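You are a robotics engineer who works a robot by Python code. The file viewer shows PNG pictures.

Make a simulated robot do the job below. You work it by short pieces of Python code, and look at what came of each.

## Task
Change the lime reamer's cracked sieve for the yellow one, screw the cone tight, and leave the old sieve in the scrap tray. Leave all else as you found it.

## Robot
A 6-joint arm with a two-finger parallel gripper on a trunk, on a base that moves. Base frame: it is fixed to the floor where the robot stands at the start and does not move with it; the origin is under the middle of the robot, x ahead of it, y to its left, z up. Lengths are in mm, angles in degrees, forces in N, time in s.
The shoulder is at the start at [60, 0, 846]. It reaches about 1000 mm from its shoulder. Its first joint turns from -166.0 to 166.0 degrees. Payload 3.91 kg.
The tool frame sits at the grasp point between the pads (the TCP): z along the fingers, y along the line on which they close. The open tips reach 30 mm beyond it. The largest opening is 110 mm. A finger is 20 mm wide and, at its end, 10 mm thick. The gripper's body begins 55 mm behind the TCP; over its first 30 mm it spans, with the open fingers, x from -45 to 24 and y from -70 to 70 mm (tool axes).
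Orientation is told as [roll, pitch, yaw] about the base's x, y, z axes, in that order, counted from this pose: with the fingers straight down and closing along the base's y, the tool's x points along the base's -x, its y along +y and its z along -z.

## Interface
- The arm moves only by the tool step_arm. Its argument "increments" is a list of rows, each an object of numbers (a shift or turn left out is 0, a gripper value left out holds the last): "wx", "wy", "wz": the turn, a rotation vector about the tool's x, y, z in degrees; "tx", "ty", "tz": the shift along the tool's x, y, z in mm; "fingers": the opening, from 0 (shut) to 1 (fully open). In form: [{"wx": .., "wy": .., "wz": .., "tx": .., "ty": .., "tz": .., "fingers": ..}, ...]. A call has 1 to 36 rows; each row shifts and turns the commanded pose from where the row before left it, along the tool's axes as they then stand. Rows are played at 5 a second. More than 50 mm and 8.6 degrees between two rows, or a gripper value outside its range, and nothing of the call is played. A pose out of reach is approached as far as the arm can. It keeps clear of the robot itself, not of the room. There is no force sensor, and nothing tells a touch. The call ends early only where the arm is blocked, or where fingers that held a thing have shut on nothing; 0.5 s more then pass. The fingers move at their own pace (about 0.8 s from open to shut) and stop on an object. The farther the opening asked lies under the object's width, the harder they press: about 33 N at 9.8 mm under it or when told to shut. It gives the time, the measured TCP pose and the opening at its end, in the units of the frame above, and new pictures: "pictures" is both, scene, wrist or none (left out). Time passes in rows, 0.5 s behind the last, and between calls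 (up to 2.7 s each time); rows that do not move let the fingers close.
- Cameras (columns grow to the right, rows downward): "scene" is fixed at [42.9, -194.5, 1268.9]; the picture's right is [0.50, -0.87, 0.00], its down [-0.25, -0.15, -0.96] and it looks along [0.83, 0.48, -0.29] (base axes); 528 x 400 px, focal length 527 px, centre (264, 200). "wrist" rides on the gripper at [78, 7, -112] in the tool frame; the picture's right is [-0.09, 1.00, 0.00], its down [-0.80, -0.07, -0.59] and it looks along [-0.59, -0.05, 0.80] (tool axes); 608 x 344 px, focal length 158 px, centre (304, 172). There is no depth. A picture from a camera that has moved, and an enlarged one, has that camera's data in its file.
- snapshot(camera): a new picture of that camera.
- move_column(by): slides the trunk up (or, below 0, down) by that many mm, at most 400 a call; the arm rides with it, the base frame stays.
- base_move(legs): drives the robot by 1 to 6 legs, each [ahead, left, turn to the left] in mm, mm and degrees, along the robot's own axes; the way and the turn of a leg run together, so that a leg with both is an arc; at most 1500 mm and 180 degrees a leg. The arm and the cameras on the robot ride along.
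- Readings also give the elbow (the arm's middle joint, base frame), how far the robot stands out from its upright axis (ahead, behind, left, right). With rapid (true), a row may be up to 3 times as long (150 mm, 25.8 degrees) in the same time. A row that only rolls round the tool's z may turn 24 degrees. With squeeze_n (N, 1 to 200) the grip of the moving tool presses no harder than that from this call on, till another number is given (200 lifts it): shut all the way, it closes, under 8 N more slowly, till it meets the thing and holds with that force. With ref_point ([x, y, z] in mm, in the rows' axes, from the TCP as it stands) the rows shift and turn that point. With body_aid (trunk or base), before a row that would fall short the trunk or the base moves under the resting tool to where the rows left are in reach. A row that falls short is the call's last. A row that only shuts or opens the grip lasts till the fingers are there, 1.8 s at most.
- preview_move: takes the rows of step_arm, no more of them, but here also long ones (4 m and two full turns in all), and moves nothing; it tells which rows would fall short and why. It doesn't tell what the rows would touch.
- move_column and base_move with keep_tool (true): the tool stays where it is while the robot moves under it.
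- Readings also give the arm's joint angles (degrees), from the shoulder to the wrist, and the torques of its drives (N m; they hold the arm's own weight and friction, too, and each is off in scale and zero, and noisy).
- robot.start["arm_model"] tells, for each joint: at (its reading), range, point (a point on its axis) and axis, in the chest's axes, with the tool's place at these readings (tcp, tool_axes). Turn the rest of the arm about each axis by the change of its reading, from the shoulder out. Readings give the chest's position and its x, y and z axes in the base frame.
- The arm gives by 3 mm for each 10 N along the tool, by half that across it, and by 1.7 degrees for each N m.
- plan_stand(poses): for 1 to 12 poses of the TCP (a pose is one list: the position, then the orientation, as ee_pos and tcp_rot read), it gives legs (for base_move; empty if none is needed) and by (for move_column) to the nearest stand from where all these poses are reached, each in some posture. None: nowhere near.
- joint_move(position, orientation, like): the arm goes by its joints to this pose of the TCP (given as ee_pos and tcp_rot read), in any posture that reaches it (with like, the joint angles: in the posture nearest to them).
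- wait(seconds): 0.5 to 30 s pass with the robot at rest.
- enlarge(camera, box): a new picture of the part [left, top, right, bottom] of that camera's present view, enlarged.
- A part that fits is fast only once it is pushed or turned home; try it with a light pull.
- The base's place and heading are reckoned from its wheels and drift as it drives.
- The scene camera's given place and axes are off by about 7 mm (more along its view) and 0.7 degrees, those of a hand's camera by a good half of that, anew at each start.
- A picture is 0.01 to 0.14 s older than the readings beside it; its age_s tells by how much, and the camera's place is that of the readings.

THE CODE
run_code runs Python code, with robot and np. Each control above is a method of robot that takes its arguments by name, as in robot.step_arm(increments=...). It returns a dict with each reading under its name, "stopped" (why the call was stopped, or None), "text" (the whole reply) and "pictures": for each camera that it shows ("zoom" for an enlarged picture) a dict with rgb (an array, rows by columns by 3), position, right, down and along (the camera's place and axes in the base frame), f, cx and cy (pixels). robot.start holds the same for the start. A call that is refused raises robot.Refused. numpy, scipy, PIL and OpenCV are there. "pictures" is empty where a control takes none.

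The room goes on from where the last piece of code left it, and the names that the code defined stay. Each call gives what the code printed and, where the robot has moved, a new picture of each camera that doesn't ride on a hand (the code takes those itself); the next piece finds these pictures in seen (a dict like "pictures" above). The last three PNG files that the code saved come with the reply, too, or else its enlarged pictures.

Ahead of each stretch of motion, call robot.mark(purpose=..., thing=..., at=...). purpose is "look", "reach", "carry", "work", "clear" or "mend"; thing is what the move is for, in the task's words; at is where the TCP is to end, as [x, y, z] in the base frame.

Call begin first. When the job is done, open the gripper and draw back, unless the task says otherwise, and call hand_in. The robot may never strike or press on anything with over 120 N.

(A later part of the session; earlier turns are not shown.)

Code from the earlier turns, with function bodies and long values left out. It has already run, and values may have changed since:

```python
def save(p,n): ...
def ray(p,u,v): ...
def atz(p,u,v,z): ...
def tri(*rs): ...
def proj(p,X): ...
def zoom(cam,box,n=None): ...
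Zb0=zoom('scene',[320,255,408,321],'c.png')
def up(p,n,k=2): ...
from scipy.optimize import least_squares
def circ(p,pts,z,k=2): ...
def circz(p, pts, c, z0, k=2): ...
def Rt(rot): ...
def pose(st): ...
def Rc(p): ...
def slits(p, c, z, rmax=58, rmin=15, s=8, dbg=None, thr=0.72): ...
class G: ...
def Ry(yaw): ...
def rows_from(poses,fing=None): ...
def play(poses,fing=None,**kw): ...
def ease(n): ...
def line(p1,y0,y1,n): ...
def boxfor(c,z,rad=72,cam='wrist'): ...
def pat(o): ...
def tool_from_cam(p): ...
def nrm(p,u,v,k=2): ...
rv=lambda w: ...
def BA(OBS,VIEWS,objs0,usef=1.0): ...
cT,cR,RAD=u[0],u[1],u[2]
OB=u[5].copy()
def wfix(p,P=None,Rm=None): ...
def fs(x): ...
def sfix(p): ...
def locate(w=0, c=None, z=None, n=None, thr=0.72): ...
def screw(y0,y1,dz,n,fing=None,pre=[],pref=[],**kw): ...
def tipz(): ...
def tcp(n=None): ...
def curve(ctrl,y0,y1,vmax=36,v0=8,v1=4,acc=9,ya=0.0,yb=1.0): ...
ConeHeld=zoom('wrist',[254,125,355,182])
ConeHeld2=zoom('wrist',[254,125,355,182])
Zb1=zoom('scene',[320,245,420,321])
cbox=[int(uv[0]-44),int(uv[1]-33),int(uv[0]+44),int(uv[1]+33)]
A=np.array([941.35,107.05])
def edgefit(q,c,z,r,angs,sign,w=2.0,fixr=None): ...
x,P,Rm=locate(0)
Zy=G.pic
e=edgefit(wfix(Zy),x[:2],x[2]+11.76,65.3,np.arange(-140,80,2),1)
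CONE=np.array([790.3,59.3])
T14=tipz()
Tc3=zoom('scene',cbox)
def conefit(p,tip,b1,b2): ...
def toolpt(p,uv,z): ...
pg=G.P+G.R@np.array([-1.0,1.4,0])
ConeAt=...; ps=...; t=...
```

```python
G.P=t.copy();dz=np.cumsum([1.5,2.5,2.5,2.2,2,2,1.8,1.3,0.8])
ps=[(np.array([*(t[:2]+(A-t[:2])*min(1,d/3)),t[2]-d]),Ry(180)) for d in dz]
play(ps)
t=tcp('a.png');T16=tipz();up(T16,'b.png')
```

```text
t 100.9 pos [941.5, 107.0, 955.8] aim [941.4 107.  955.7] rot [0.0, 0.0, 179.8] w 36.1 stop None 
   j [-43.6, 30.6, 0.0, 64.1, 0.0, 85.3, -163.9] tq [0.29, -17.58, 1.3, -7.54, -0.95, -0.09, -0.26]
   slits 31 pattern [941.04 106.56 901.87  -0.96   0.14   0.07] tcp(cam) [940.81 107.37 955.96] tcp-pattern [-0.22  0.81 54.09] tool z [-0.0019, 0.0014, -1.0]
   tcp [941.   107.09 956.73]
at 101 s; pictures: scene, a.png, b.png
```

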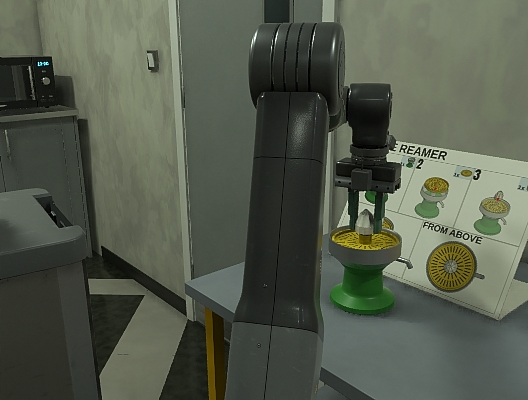

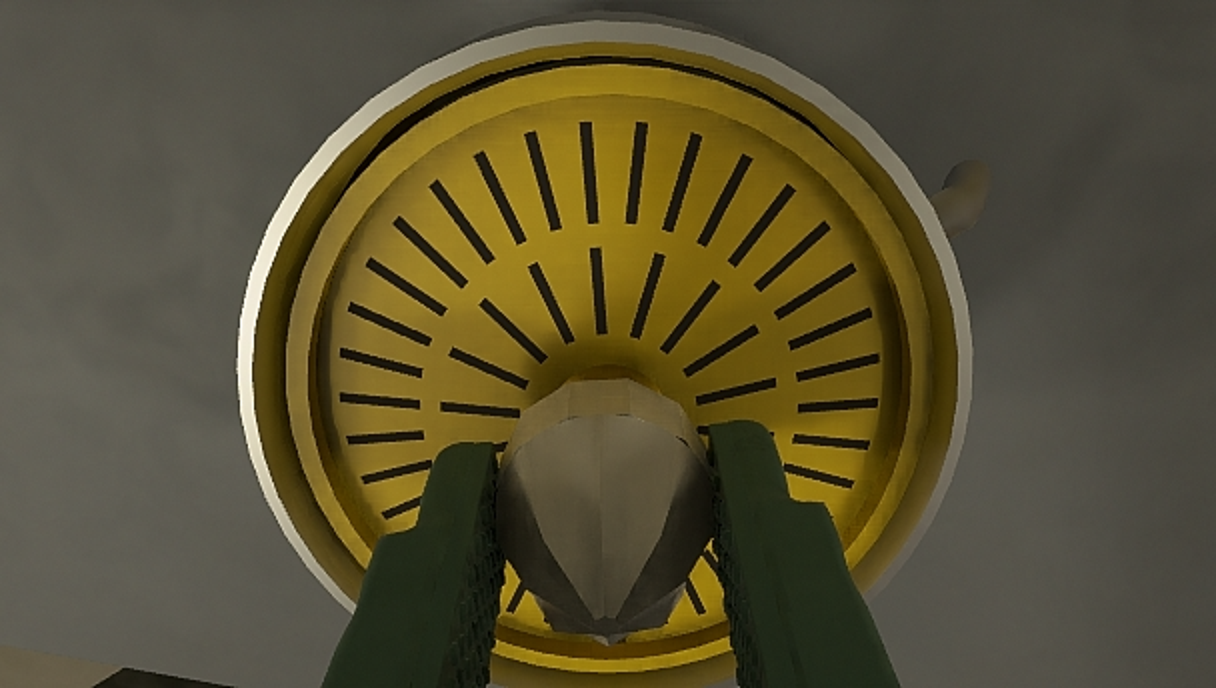

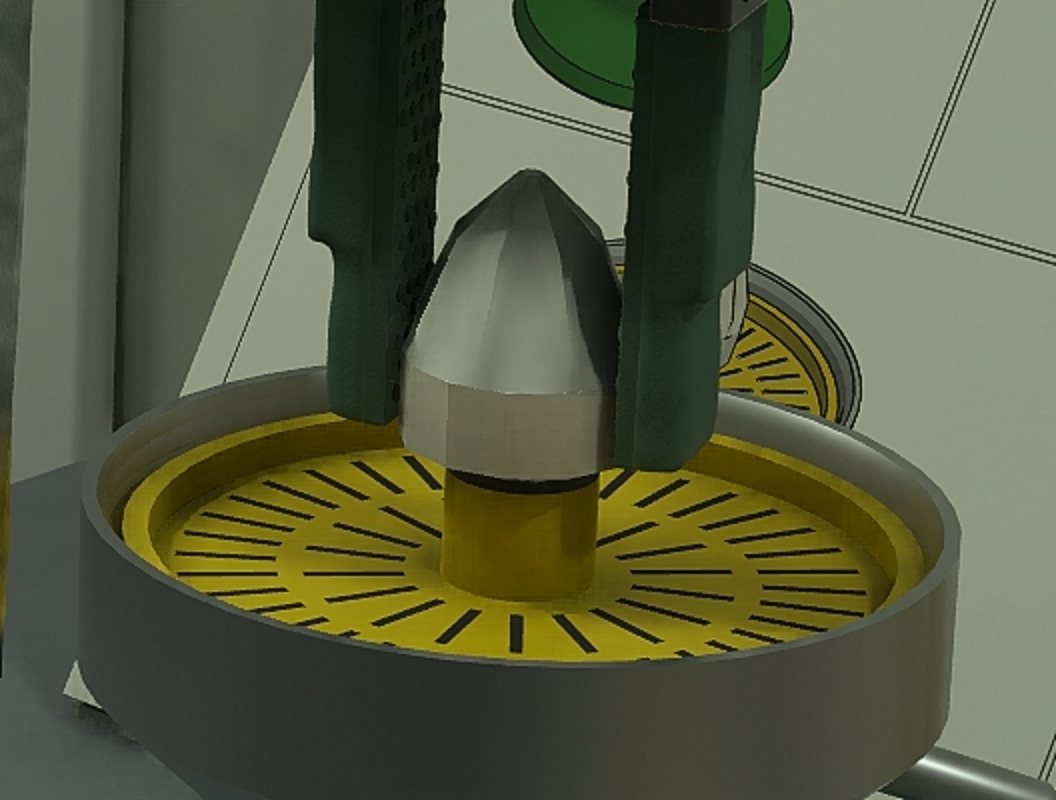

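```python
robot.mark(purpose="work",thing="cone of the lime reamer",at=[*A,952])
screw(180,-149.5,-1.15,17)
t=tcp('a.png');T17=tipz();up(T17,'b.png')
```

```text
t 104.7 pos [940.1, 106.1, 954.7] aim [941.4 107.  954.6] rot [0.1, -0.2, -149.1] w 36.1 stop None 
   j [-43.7, 30.7, 0.0, 64.2, -0.2, 85.2, 165.1] tq [-1.11, -18.37, 0.7, -7.25, -0.48, -0.03, -0.3]
   slits 29 pattern [942.15 106.03 901.39  -1.4   -0.04  -0.01] tcp(cam) [941.91 106.92 954.32] tcp-pattern [-0.24  0.89 52.93] tool z [-0.001, -0.0044, -1.0]
   tcp [940.98 107.17 955.57]
at 105 s; pictures: scene, a.png, b.png
```

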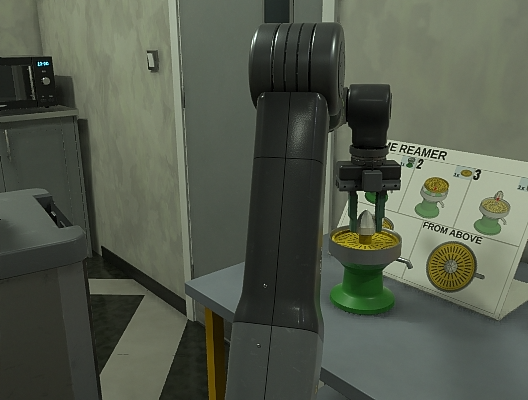

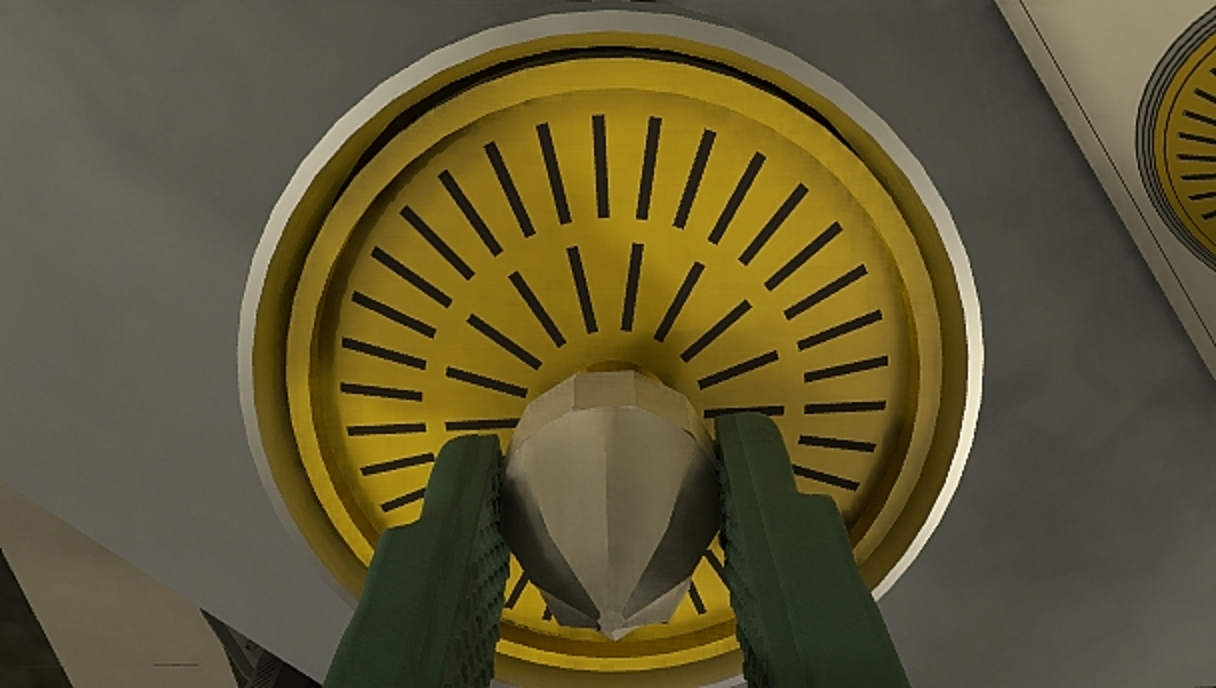

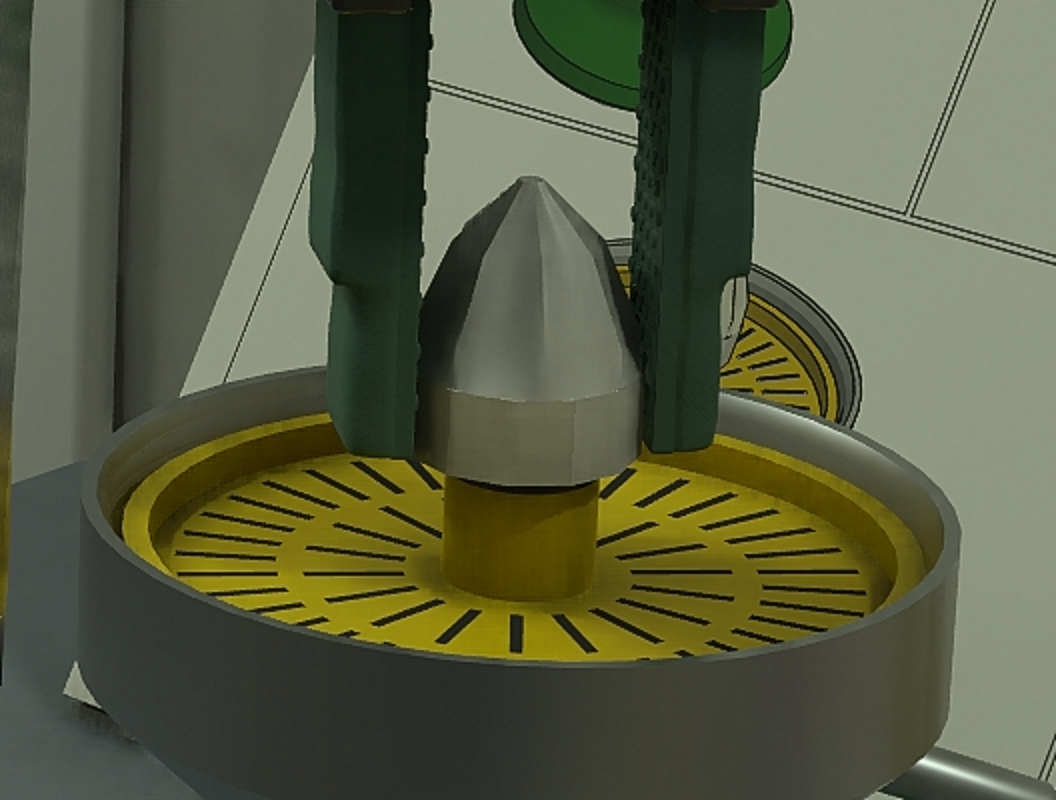

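```python
def stroke(dzback,y1=-149.5,dz=-1.5,n=16):
    screw(-149.5,180.5,dzback,16,pre=[(G.P.copy(),G.R)],pref=[0.46])
    t=tcp();d=A-t[:2];print('corr',d)
    assert np.abs(d).max()<2.0
    if np.linalg.norm(d)>0.8:
        G.P=t.copy();p=np.array([*A,t[2]]);pre=[(p,G.R),(p,G.R)];pf=[None,0.0]
    else: p=G.P.copy();pre=[(p,G.R)];pf=[0.0]
    play(pre+[(p+[0,0,dz*s],Ry(180.5+(y1-180.5)*s)) for s in ease(n)],pf+[None]*n)
    t2=tcp('a.png');print('advance',t[2]-t2[2]);return t[2]-t2[2]
for dzb in (-2.0,0.35,0.35):
    adv=stroke(dzb)
    if not 0.85<adv<1.5 or G.st['stopped']: break
T18=zoom('scene',[315,185,420,290]);up(T18,'b.png');T19=tipz();up(T19,'c.png')
```

```text
t 108.7 pos [940.1, 108.0, 951.5] aim [941.4 107.  952.6] rot [0.1, -0.3, -179.2] w 51.0 stop None 
   j [-43.6, 30.8, 0.0, 64.6, 0.1, 84.9, -164.9] tq [0.59, -20.1, 1.16, -9.15, -1.01, -0.24, -0.35]
   slits 28 pattern [941.4  106.36 901.5   -0.49   0.16   0.03] tcp(cam) [940.58 107.52 951.38] tcp-pattern [-0.82  1.17 49.88] tool z [-0.0048, 0.0009, -1.0]
   tcp [940.4  107.45 952.53]
corr [ 0.95 -0.4 ]
t 113.0 pos [941.3, 108.4, 951.5] aim [941.4 107.  951. ] rot [-0.2, 0.0, -149.5] w 36.1 stop None 
   j [-43.5, 30.8, 0.0, 64.6, 0.2, 84.5, 165.5] tq [1.54, -20.08, 1.05, -7.39, -1.1, 0.38, -0.32]
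   slits 29 pattern [941.88 107.41 901.67  -1.49  -0.05   0.03] tcp(cam) [942.54 108.62 950.34] tcp-pattern [ 0.66  1.21 48.67] tool z [-0.0008, 0.0036, -1.0]
   tcp [941.88 107.49 951.31]
advance 1.2134010566682036
t 117.2 pos [940.5, 108.5, 949.0] aim [941.4 107.  951.4] rot [0.2, -0.1, -179.4] w 50.9 stop None 
   j [-43.7, 30.8, 0.0, 64.9, -0.3, 84.3, -164.5] tq [0.59, -20.93, 1.06, -8.62, -1.08, -0.19, -0.29]
   slits 26 pattern [941.11 106.52 902.26  -1.05   0.04   0.09] tcp(cam) [941.06 107.59 949.9 ] tcp-pattern [-0.05  1.08 47.64] tool z [-0.0017, -0.0057, -1.0]
   tcp [941.17 107.36 950.28]
corr [ 0.18 -0.31]
t 121.7 pos [942.1, 107.5, 947.0] aim [941.4 107.  949.9] rot [-0.2, 0.0, -149.9] w 36.0 stop None 
   j [-43.5, 30.9, 0.0, 65.1, 0.2, 84.0, 165.6] tq [0.12, -21.51, 0.91, -9.53, -1.24, -0.57, -0.31]
   slits 29 pattern [942.47 105.8  902.85  -1.26  -0.07   0.17] tcp(cam) [942.44 106.62 948.69] tcp-pattern [-0.03  0.83 45.84] tool z [-0.002, 0.0015, -1.0]
   tcp [941.19 107.11 948.49]
advance 1.7969847535057397
at 122 s; pictures: scene, a.png, b.png, c.png
```

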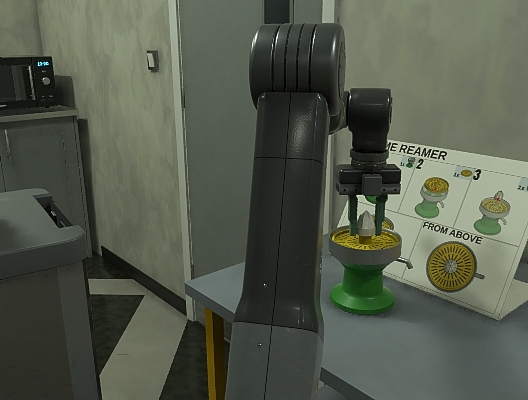

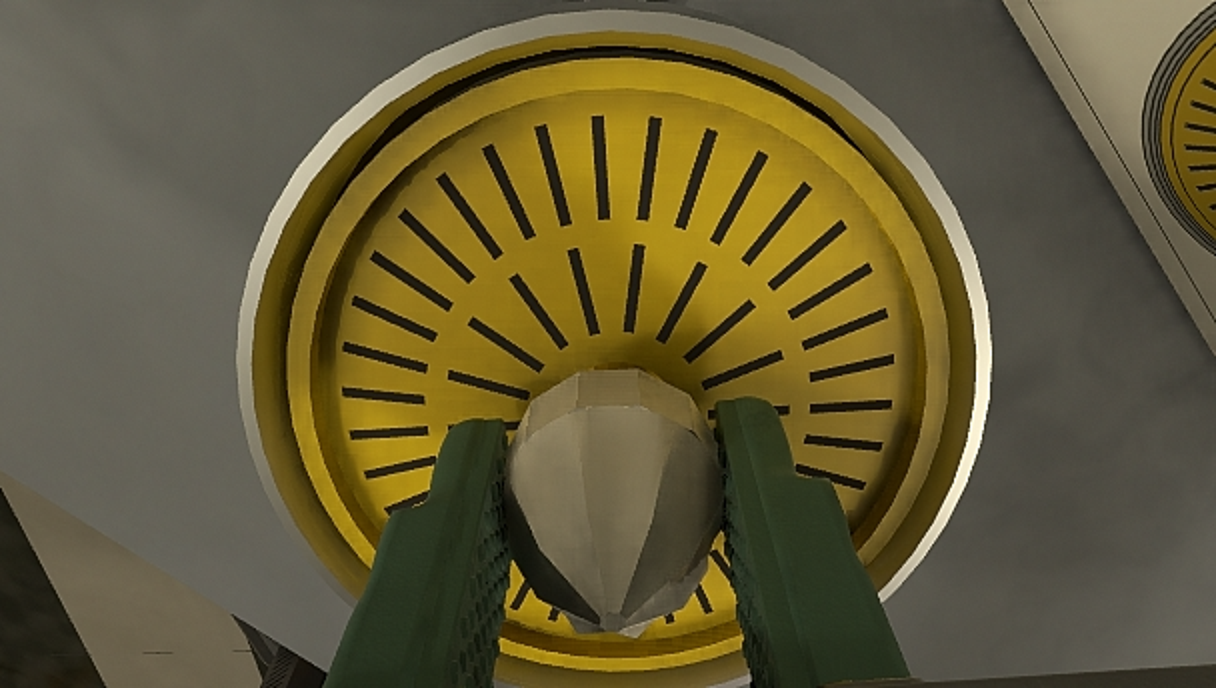

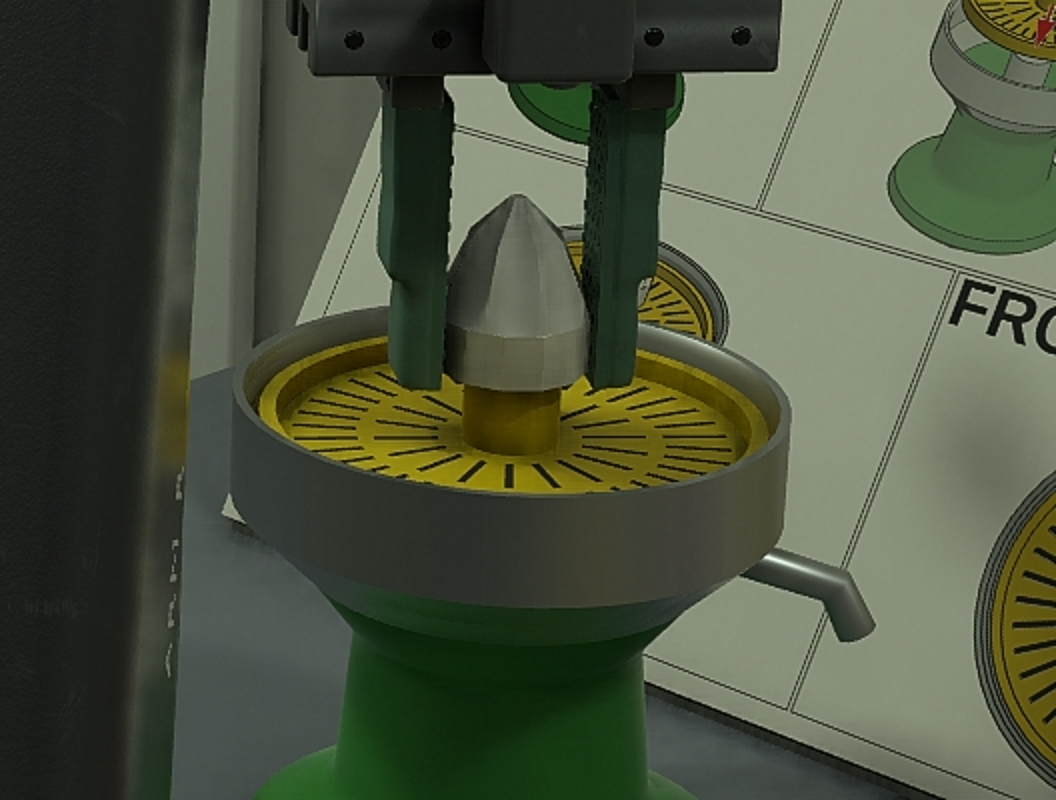

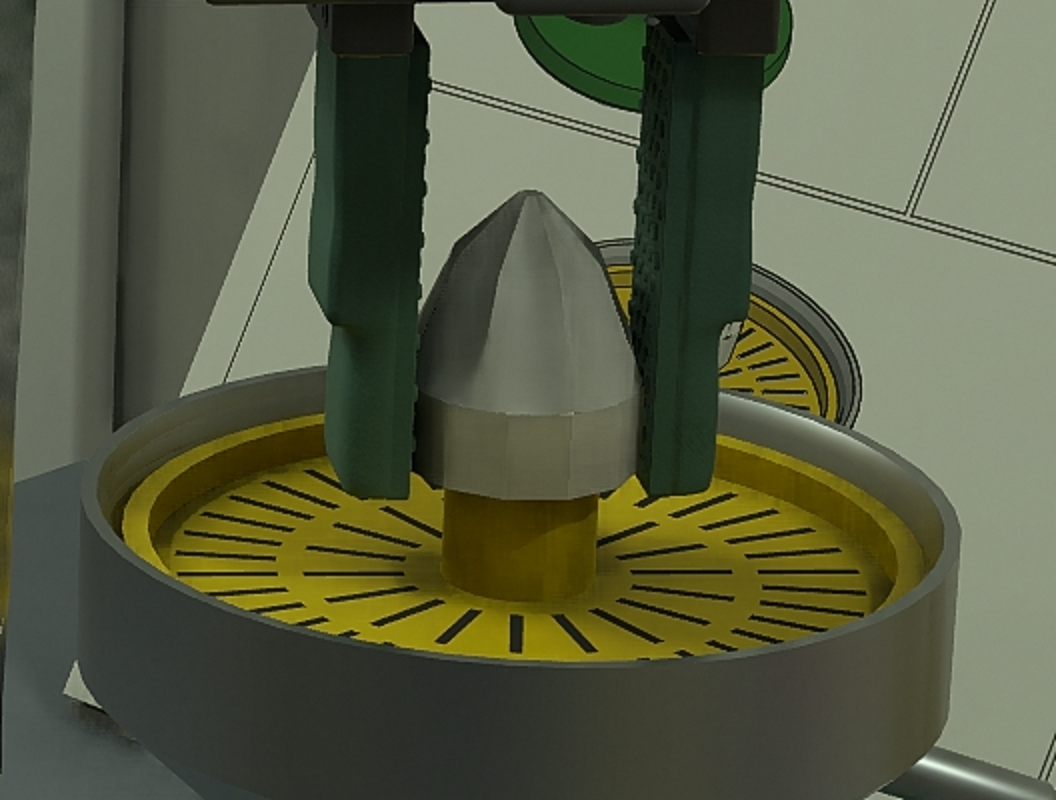

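```python
stroke(0.5)
T18=zoom('scene',[315,185,420,290]);up(T18,'b.png');T19=tipz();up(T19,'c.png')
```

```text
t 125.9 pos [940.7, 107.4, 949.4] aim [941.4 107.  950.4] rot [0.2, -0.2, -179.1] w 50.9 stop None 
   j [-43.6, 30.8, 0.0, 65.0, 0.0, 84.3, -164.9] tq [0.11, -20.39, 1.1, -9.2, -1.17, -0.1, -0.32]
   slits 27 pattern [941.93 105.49 902.75  -0.62   0.06   0.07] tcp(cam) [941.76 106.29 949.35] tcp-pattern [-0.17  0.8  46.59] tool z [-0.0032, -0.0009, -1.0]
   tcp [941.05 107.08 949.24]
corr [ 0.3  -0.03]
t 130.1 pos [941.1, 107.0, 948.0] aim [941.4 107.  948.9] rot [-0.1, 0.0, -149.5] w 36.3 stop None 
   j [-43.5, 30.8, 0.0, 65.2, 0.0, 83.9, 165.4] tq [0.83, -18.9, 1.29, -8.75, -0.88, -0.1, -0.34]
   slits 29 pattern [940.58 106.3  902.57  -1.64  -0.02   0.11] tcp(cam) [940.1  106.91 948.25] tcp-pattern [-0.48  0.61 45.68] tool z [-0.0008, 0.0003, -1.0]
   tcp [940.74 106.89 948.33]
advance 0.9138047406981968
at 130 s; pictures: scene, a.png, b.png, c.png
```

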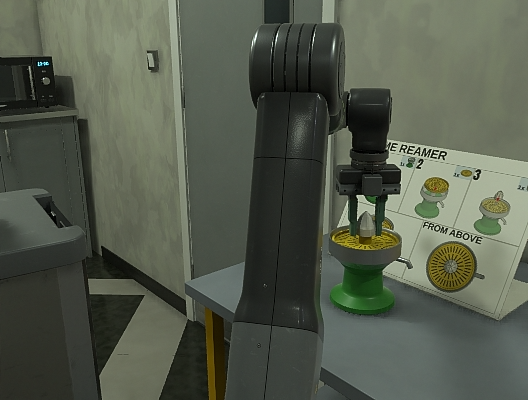

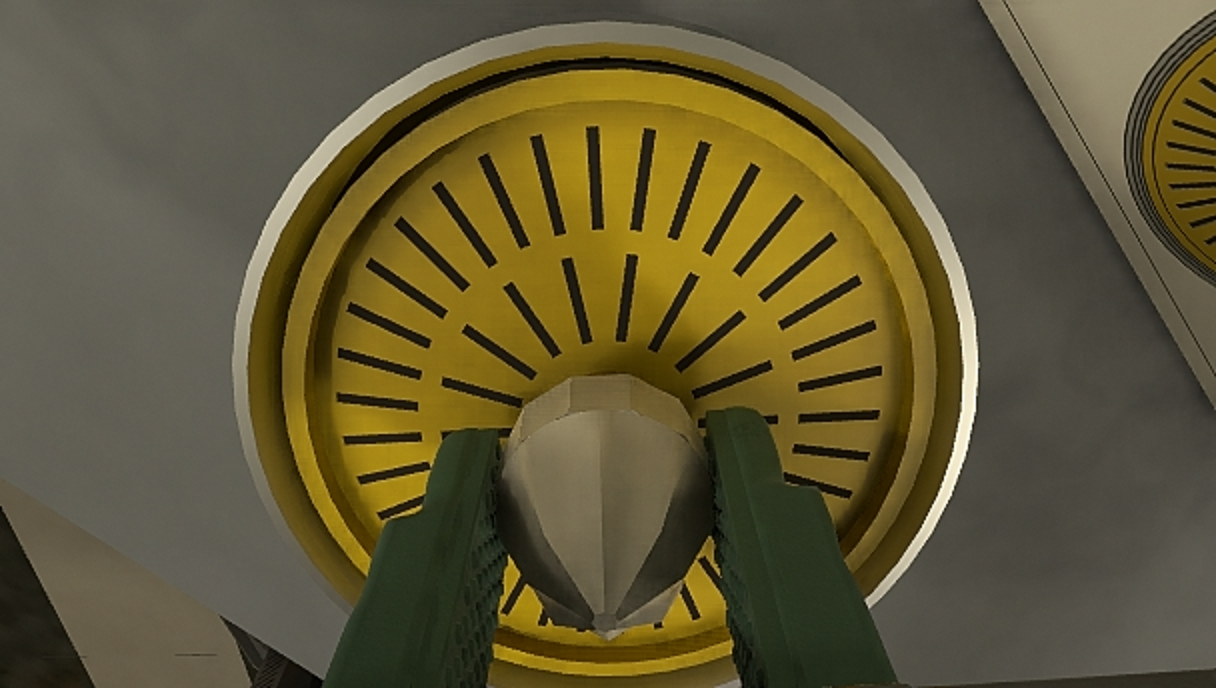

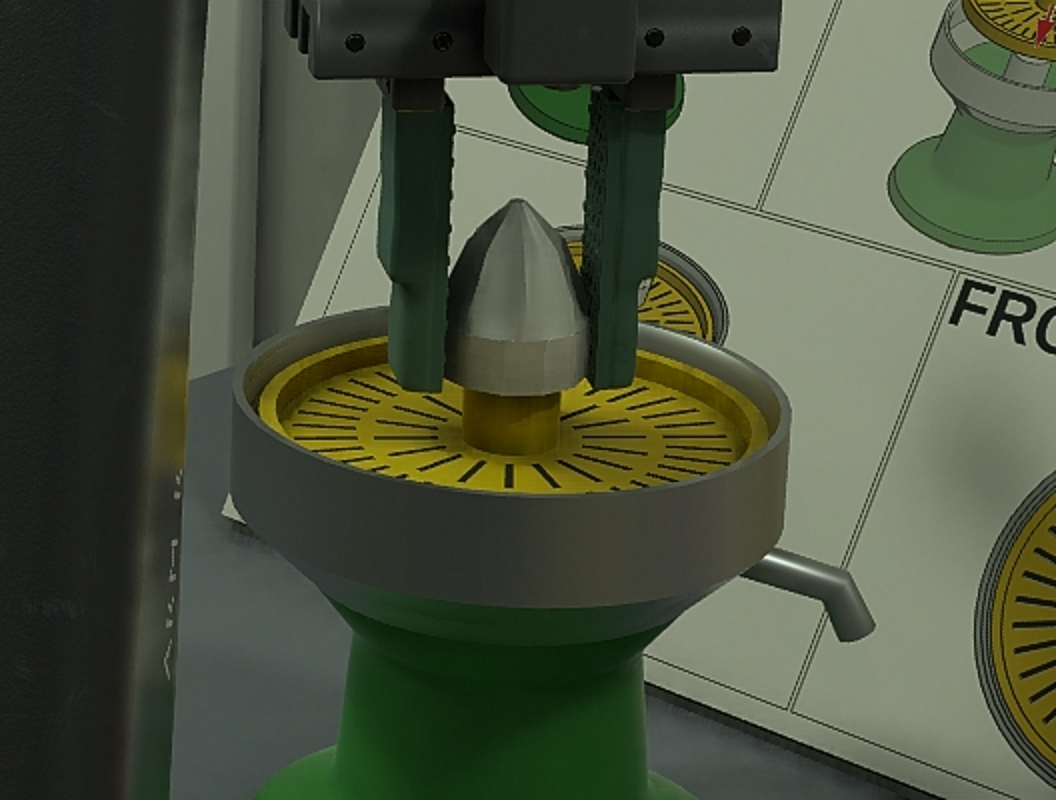

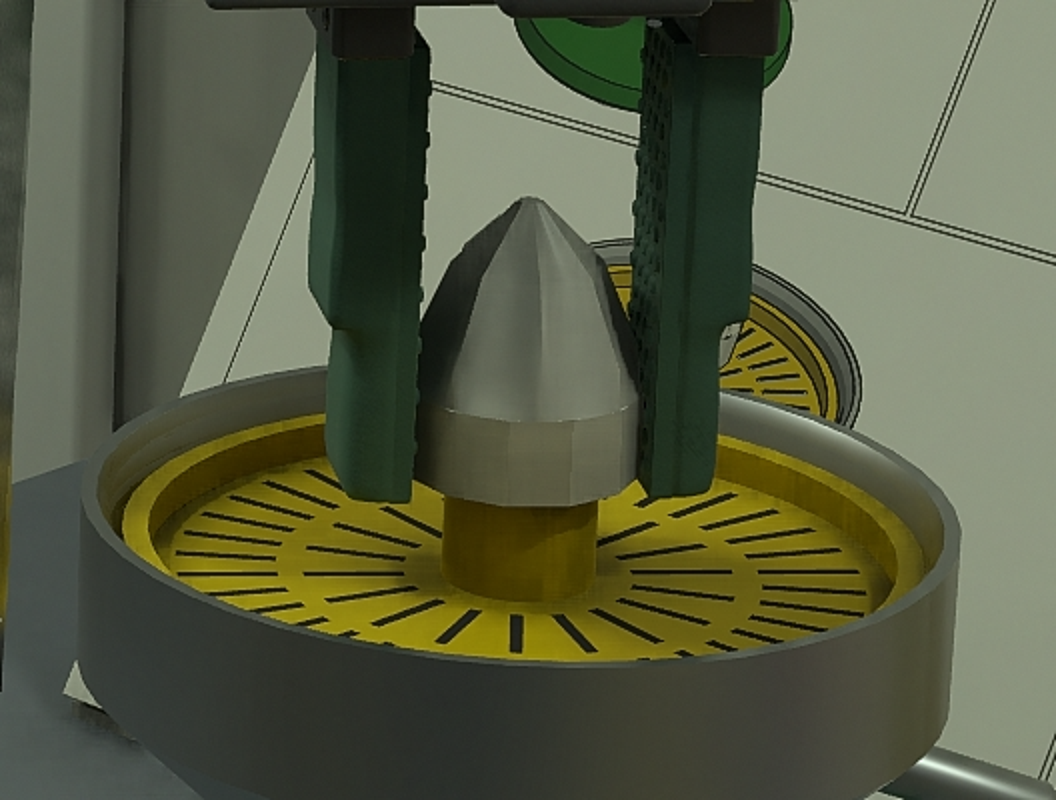

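```python
screw(-149.5,90.5,0.0,13,pre=[(G.P.copy(),G.R)],pref=[0.46])
t=tcp();d=A-t[:2];print('corr',d)
if np.linalg.norm(d)>0.8:
    G.P=t.copy();p=np.array([*A,t[2]]);pre=[(p,G.R),(p,G.R)];pf=[None,0.0]
else: p=G.P.copy();pre=[(p,G.R)];pf=[0.0]
an=np.cumsum([8,16,20,20,20,16,12,9,7,5,3])
play(pre+[(p+[0,0,-3.4*min(1,a/110)],Ry(90.5-a)) for a in an],pf+[None]*len(an));YAW=90.5-an[-1]
t=tcp('a.png');T18=zoom('scene',[315,185,420,290]);up(T18,'b.png');T20=tipz();up(T20,'c.png')
```

```text
t 133.9 pos [941.6, 107.2, 947.4] aim [941.4 107.  948.9] rot [0.2, -0.2, 90.5] w 50.9 stop None 
   j [-43.5, 30.9, 0.0, 65.0, 0.3, 84.0, -74.6] tq [-0.01, -20.53, 1.23, -9.21, -1.25, -0.16, -0.31]
   slits 26 pattern [941.09 105.91 901.78  -0.99  -0.05  -0.02] tcp(cam) [941.39 106.9  947.23] tcp-pattern [ 0.3   0.99 45.46] tool z [-0.0021, 0.0031, -1.0]
   tcp [941.52 107.27 948.1 ]
corr [-0.17 -0.22]
t 137.1 pos [941.9, 107.3, 945.8] aim [941.4 107.  945.5] rot [0.1, 0.2, -45.1] w 35.8 stop None 
   j [-43.4, 30.9, 0.0, 65.3, 0.2, 83.6, 60.9] tq [0.3, -17.04, 1.18, -6.38, -0.98, -0.07, -0.12]
   slits 29 pattern [941.22 106.52 902.75  -1.45  -0.01   0.04] tcp(cam) [941.31 106.92 947.13] tcp-pattern [ 0.09  0.41 44.38] tool z [0.0014, 0.004, -1.0]
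   tcp [941.31 106.69 947.02]
at 137 s; pictures: scene, a.png, b.png, c.png
```

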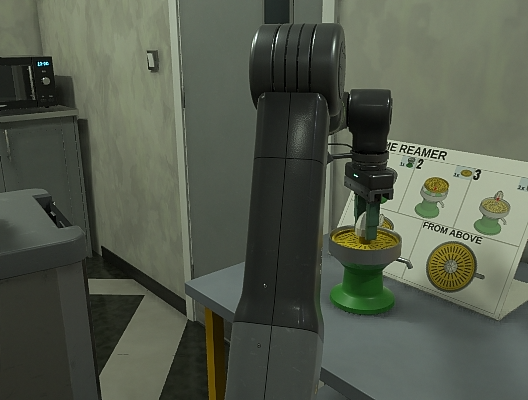

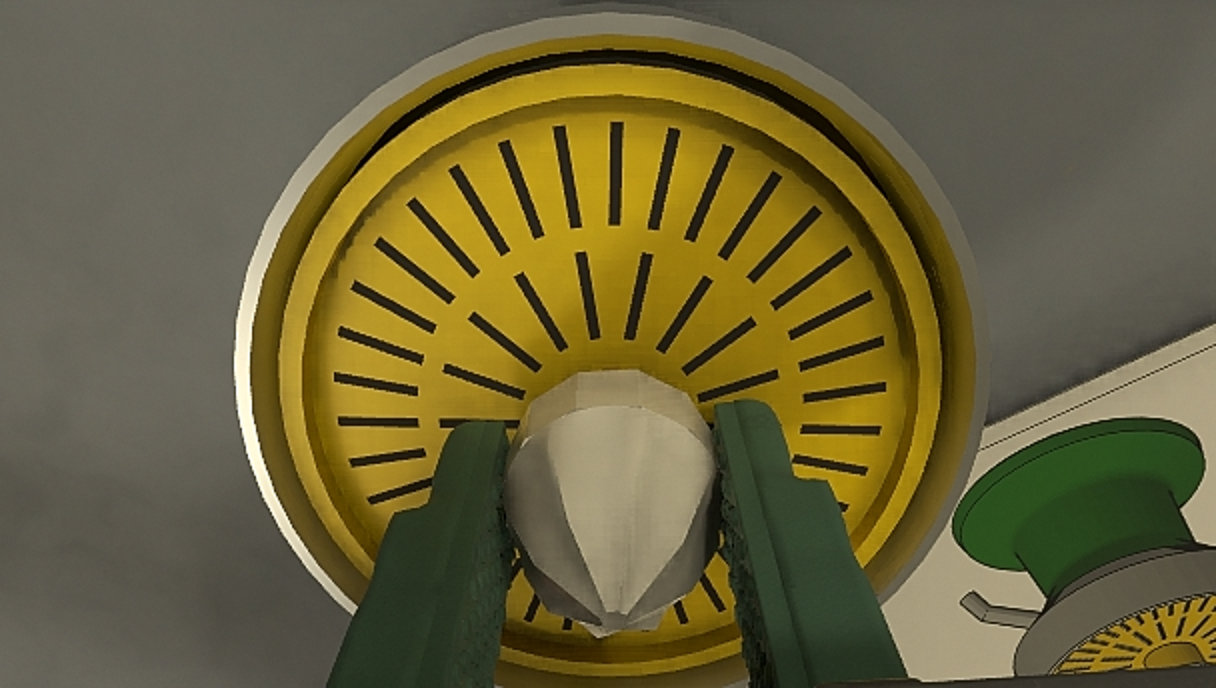

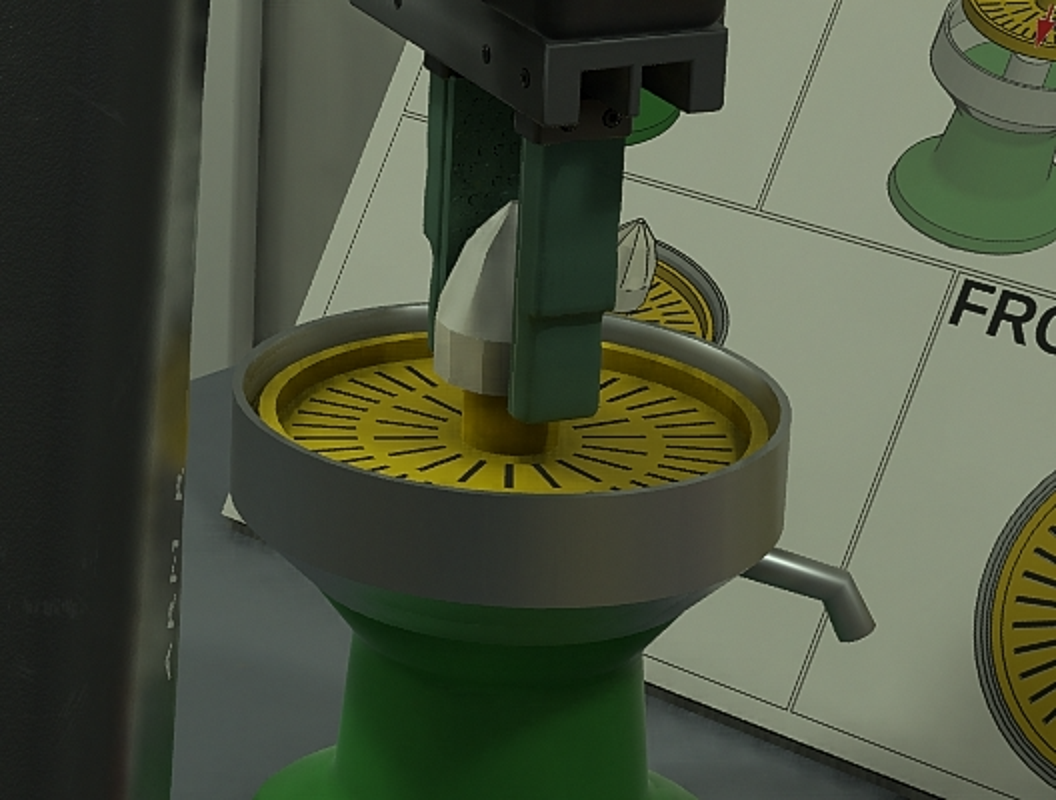

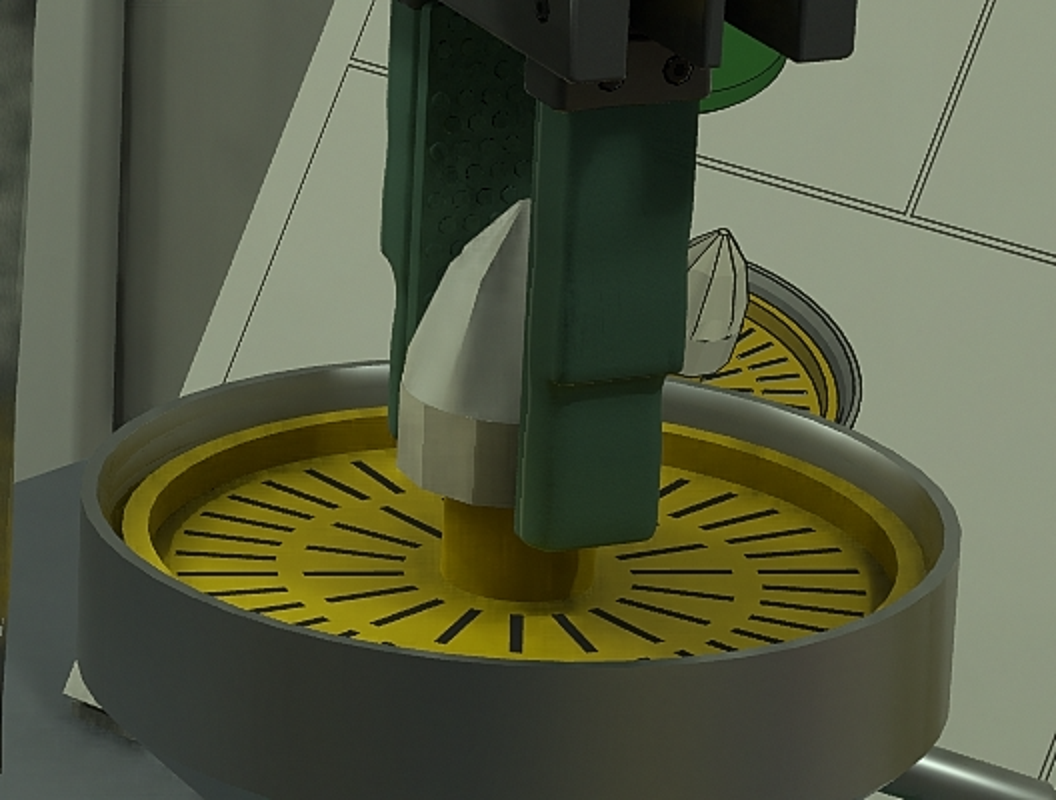

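```python
screw(YAW,YAW-25,0,7);YAW-=25
t=tcp('a.png');T18=zoom('scene',[315,185,420,290]);up(T18,'b.png')
```

```text
t 138.7 pos [941.7, 107.2, 945.5] aim [941.4 107.  945.5] rot [0.0, -0.2, -69.4] w 35.8 stop None 
   j [-43.6, 30.9, 0.0, 65.4, -0.1, 83.6, 85.4] tq [1.08, -19.2, 0.77, -7.14, -0.88, -0.4, 0.27]
   slits 29 pattern [941.93 106.2  901.08  -3.68   0.01  -0.04] tcp(cam) [941.96 106.44 945.11] tcp-pattern [ 0.03  0.24 44.03] tool z [0.0029, -0.0019, -1.0]
   tcp [941.25 106.52 946.67]
at 139 s; pictures: scene, a.png, b.png
```

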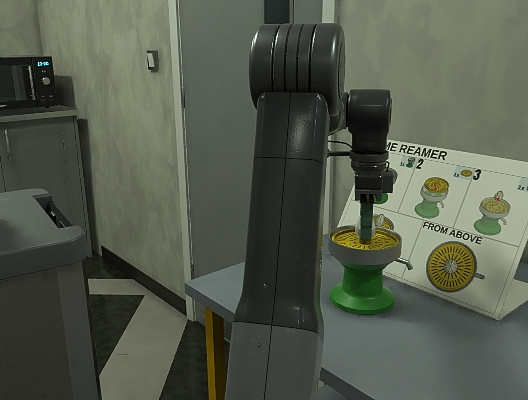

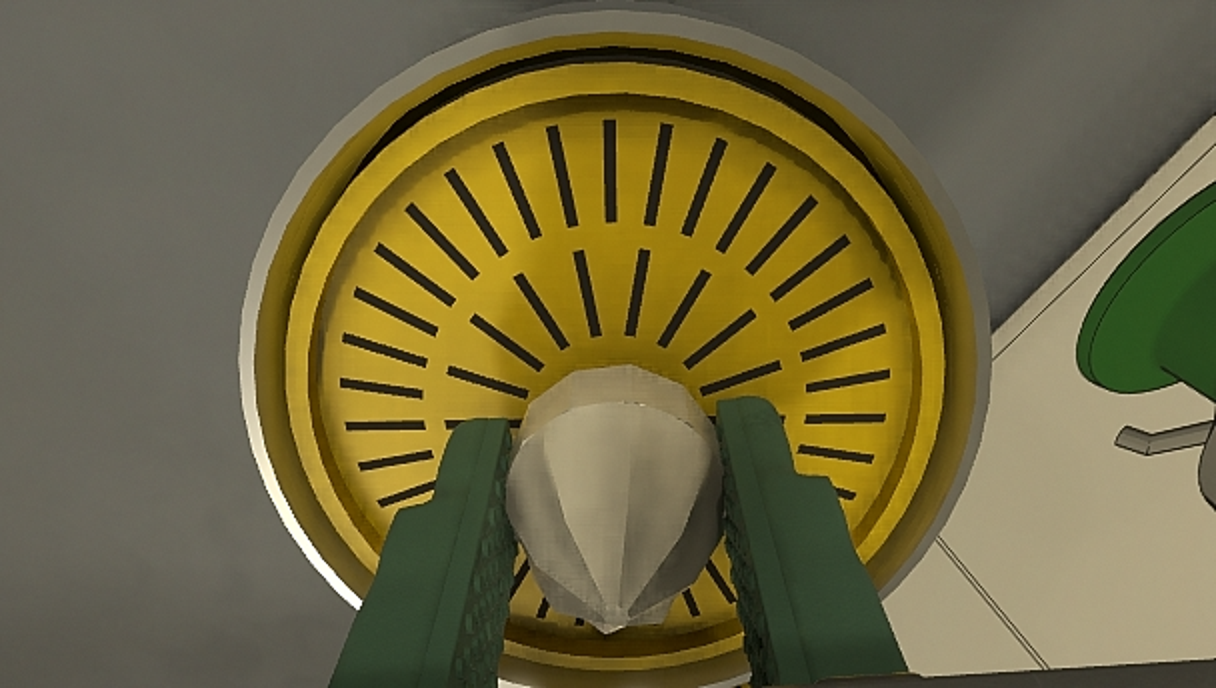

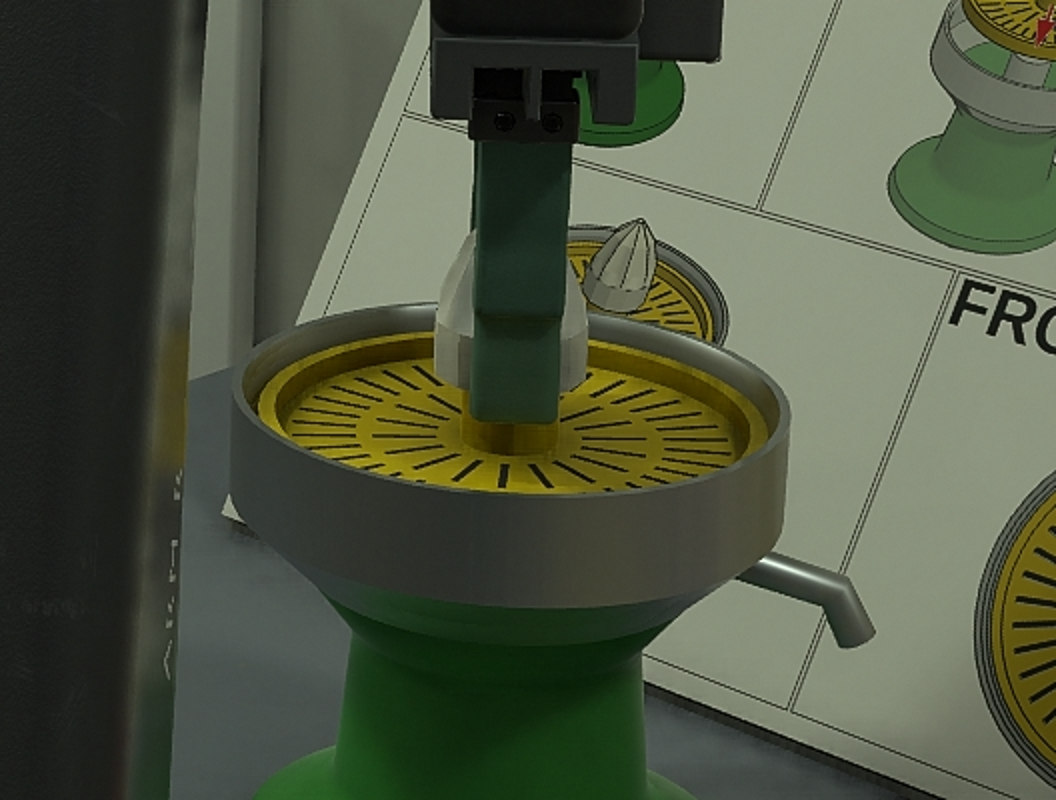

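```python
def spout_angle(p,uv,z): 
    q=atz(sfix(p),uv[0]/2,uv[1]/2,z)[:2]-A;return np.degrees(np.arctan2(q[1],q[0])),np.linalg.norm(q)
for z in (848,852,856,860): print(z,spout_angle(Zb0,(979,297),z),spout_angle(Zb1,(956,245),z))
robot.mark(purpose="mend",thing="lime reamer",at=[*A,947])
screw(YAW,YAW-30,0.6,8);YAW-=30
t=tcp('a.png');Zb2=zoom('scene',[320,255,408,321]);up(Zb2,'b.png');T18=zoom('scene',[315,185,420,290]);up(T18,'c.png')
```

```text
848 (np.float64(-98.24459440002796), np.float64(78.06851915817657)) (np.float64(-59.82281427582809), np.float64(91.06219887062886))
852 (np.float64(-103.86439111763046), np.float64(81.75972463185357)) (np.float64(-65.49548339837904), np.float64(88.82374895546279))
856 (np.float64(-108.95460008055113), np.float64(86.16597454944133)) (np.float64(-71.40020342793916), np.float64(87.49546647617389))
860 (np.float64(-113.51754989799505), np.float64(91.18366892204946)) (np.float64(-77.42089083552582), np.float64(87.11899270133095))
t 140.6 pos [940.5, 107.8, 944.8] aim [941.4 107.  946.1] rot [-0.1, 0.2, -99.8] w 36.5 stop None 
   j [-43.4, 30.9, 0.0, 65.5, 0.3, 83.5, 115.6] tq [2.14, -20.38, 1.44, -9.86, -1.41, -0.34, 0.07]
   slits 29 pattern [941.22 107.82 900.85   2.56   0.07   0.13] tcp(cam) [941.12 108.05 943.81] tcp-pattern [-0.1   0.23 42.97] tool z [-0.0015, 0.0055, -1.0]
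   tcp [941.12 106.51 945.61]
at 141 s; pictures: scene, a.png, b.png, c.png
```

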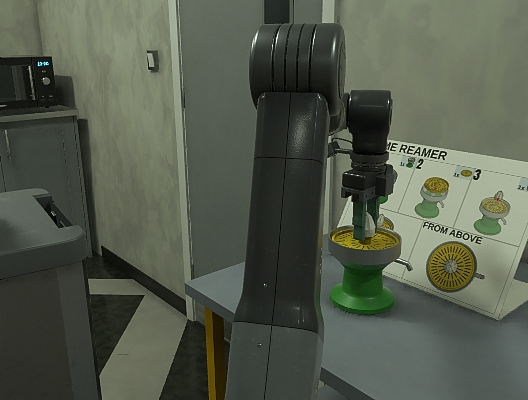

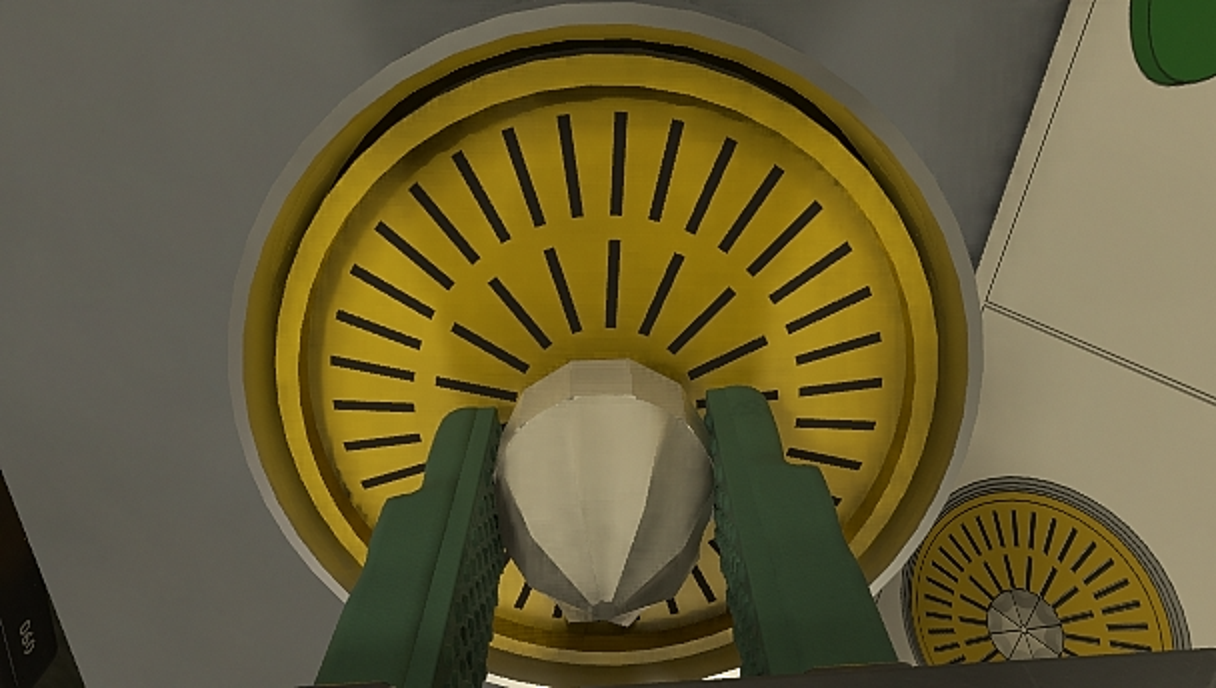

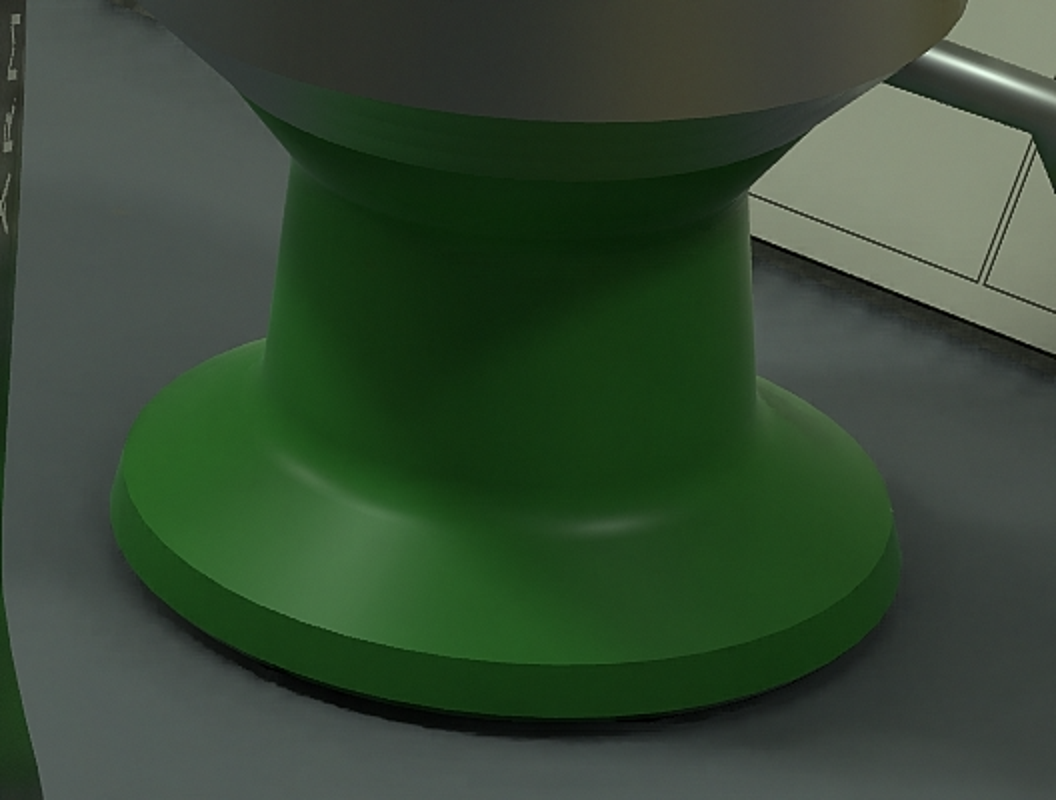

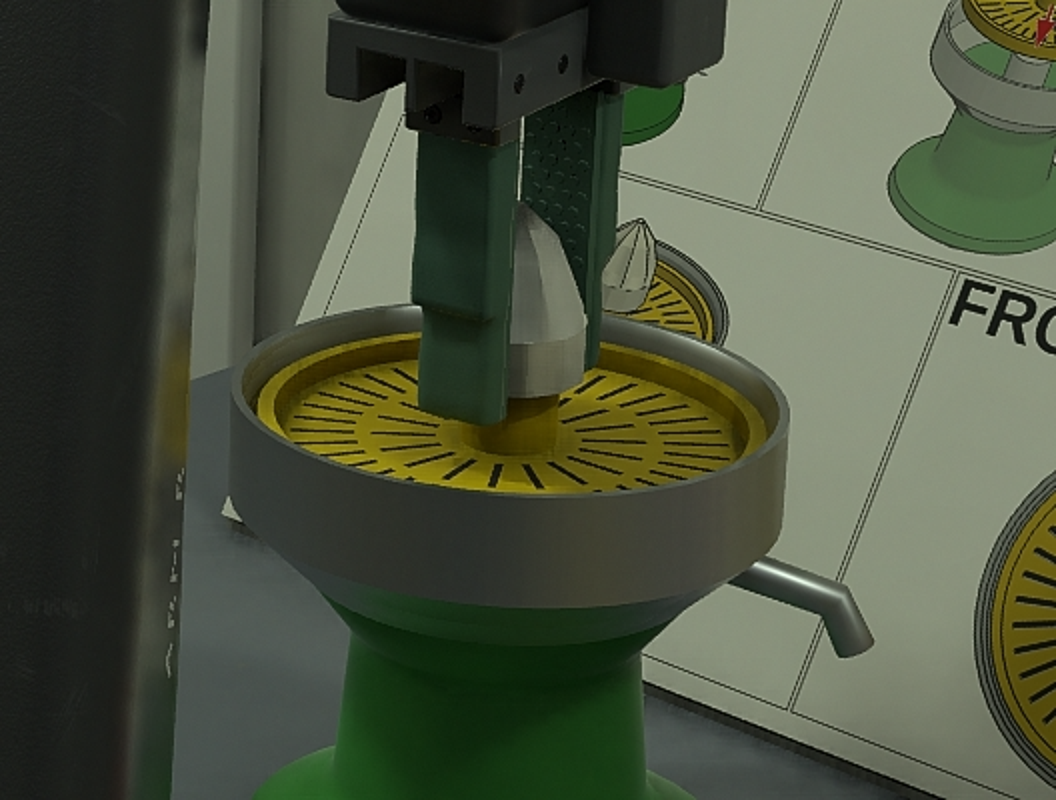

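```python
p=G.P+[0,0,2.8]
ps=[(G.P+[0,0,1.6],Ry(YAW)),(p,Ry(YAW))]+[(p,Ry(YAW-31*s)) for s in ease(8)]
play(ps);YAW-=31
t=tcp('a.png');Zb2=zoom('scene',[320,255,408,321]);up(Zb2,'b.png');T18=zoom('scene',[315,185,420,290]);up(T18,'c.png')
```

```text
t 142.9 pos [940.8, 106.0, 944.5] aim [941.4 107.  948.9] rot [0.0, -0.2, -131.1] w 36.2 stop None 
   j [-43.5, 31.0, 0.0, 65.4, -0.1, 83.7, 147.0] tq [0.8, -24.95, 1.23, -11.21, -2.0, -0.08, -0.17]
   slits 29 pattern [942.39 106.49 902.56  -3.47  -0.05   0.06] tcp(cam) [942.09 106.65 945.32] tcp-pattern [-0.3   0.16 42.77] tool z [-0.0024, -0.0034, -1.0]
   tcp [940.92 106.44 945.41]
at 143 s; pictures: scene, a.png, b.png, c.png
```

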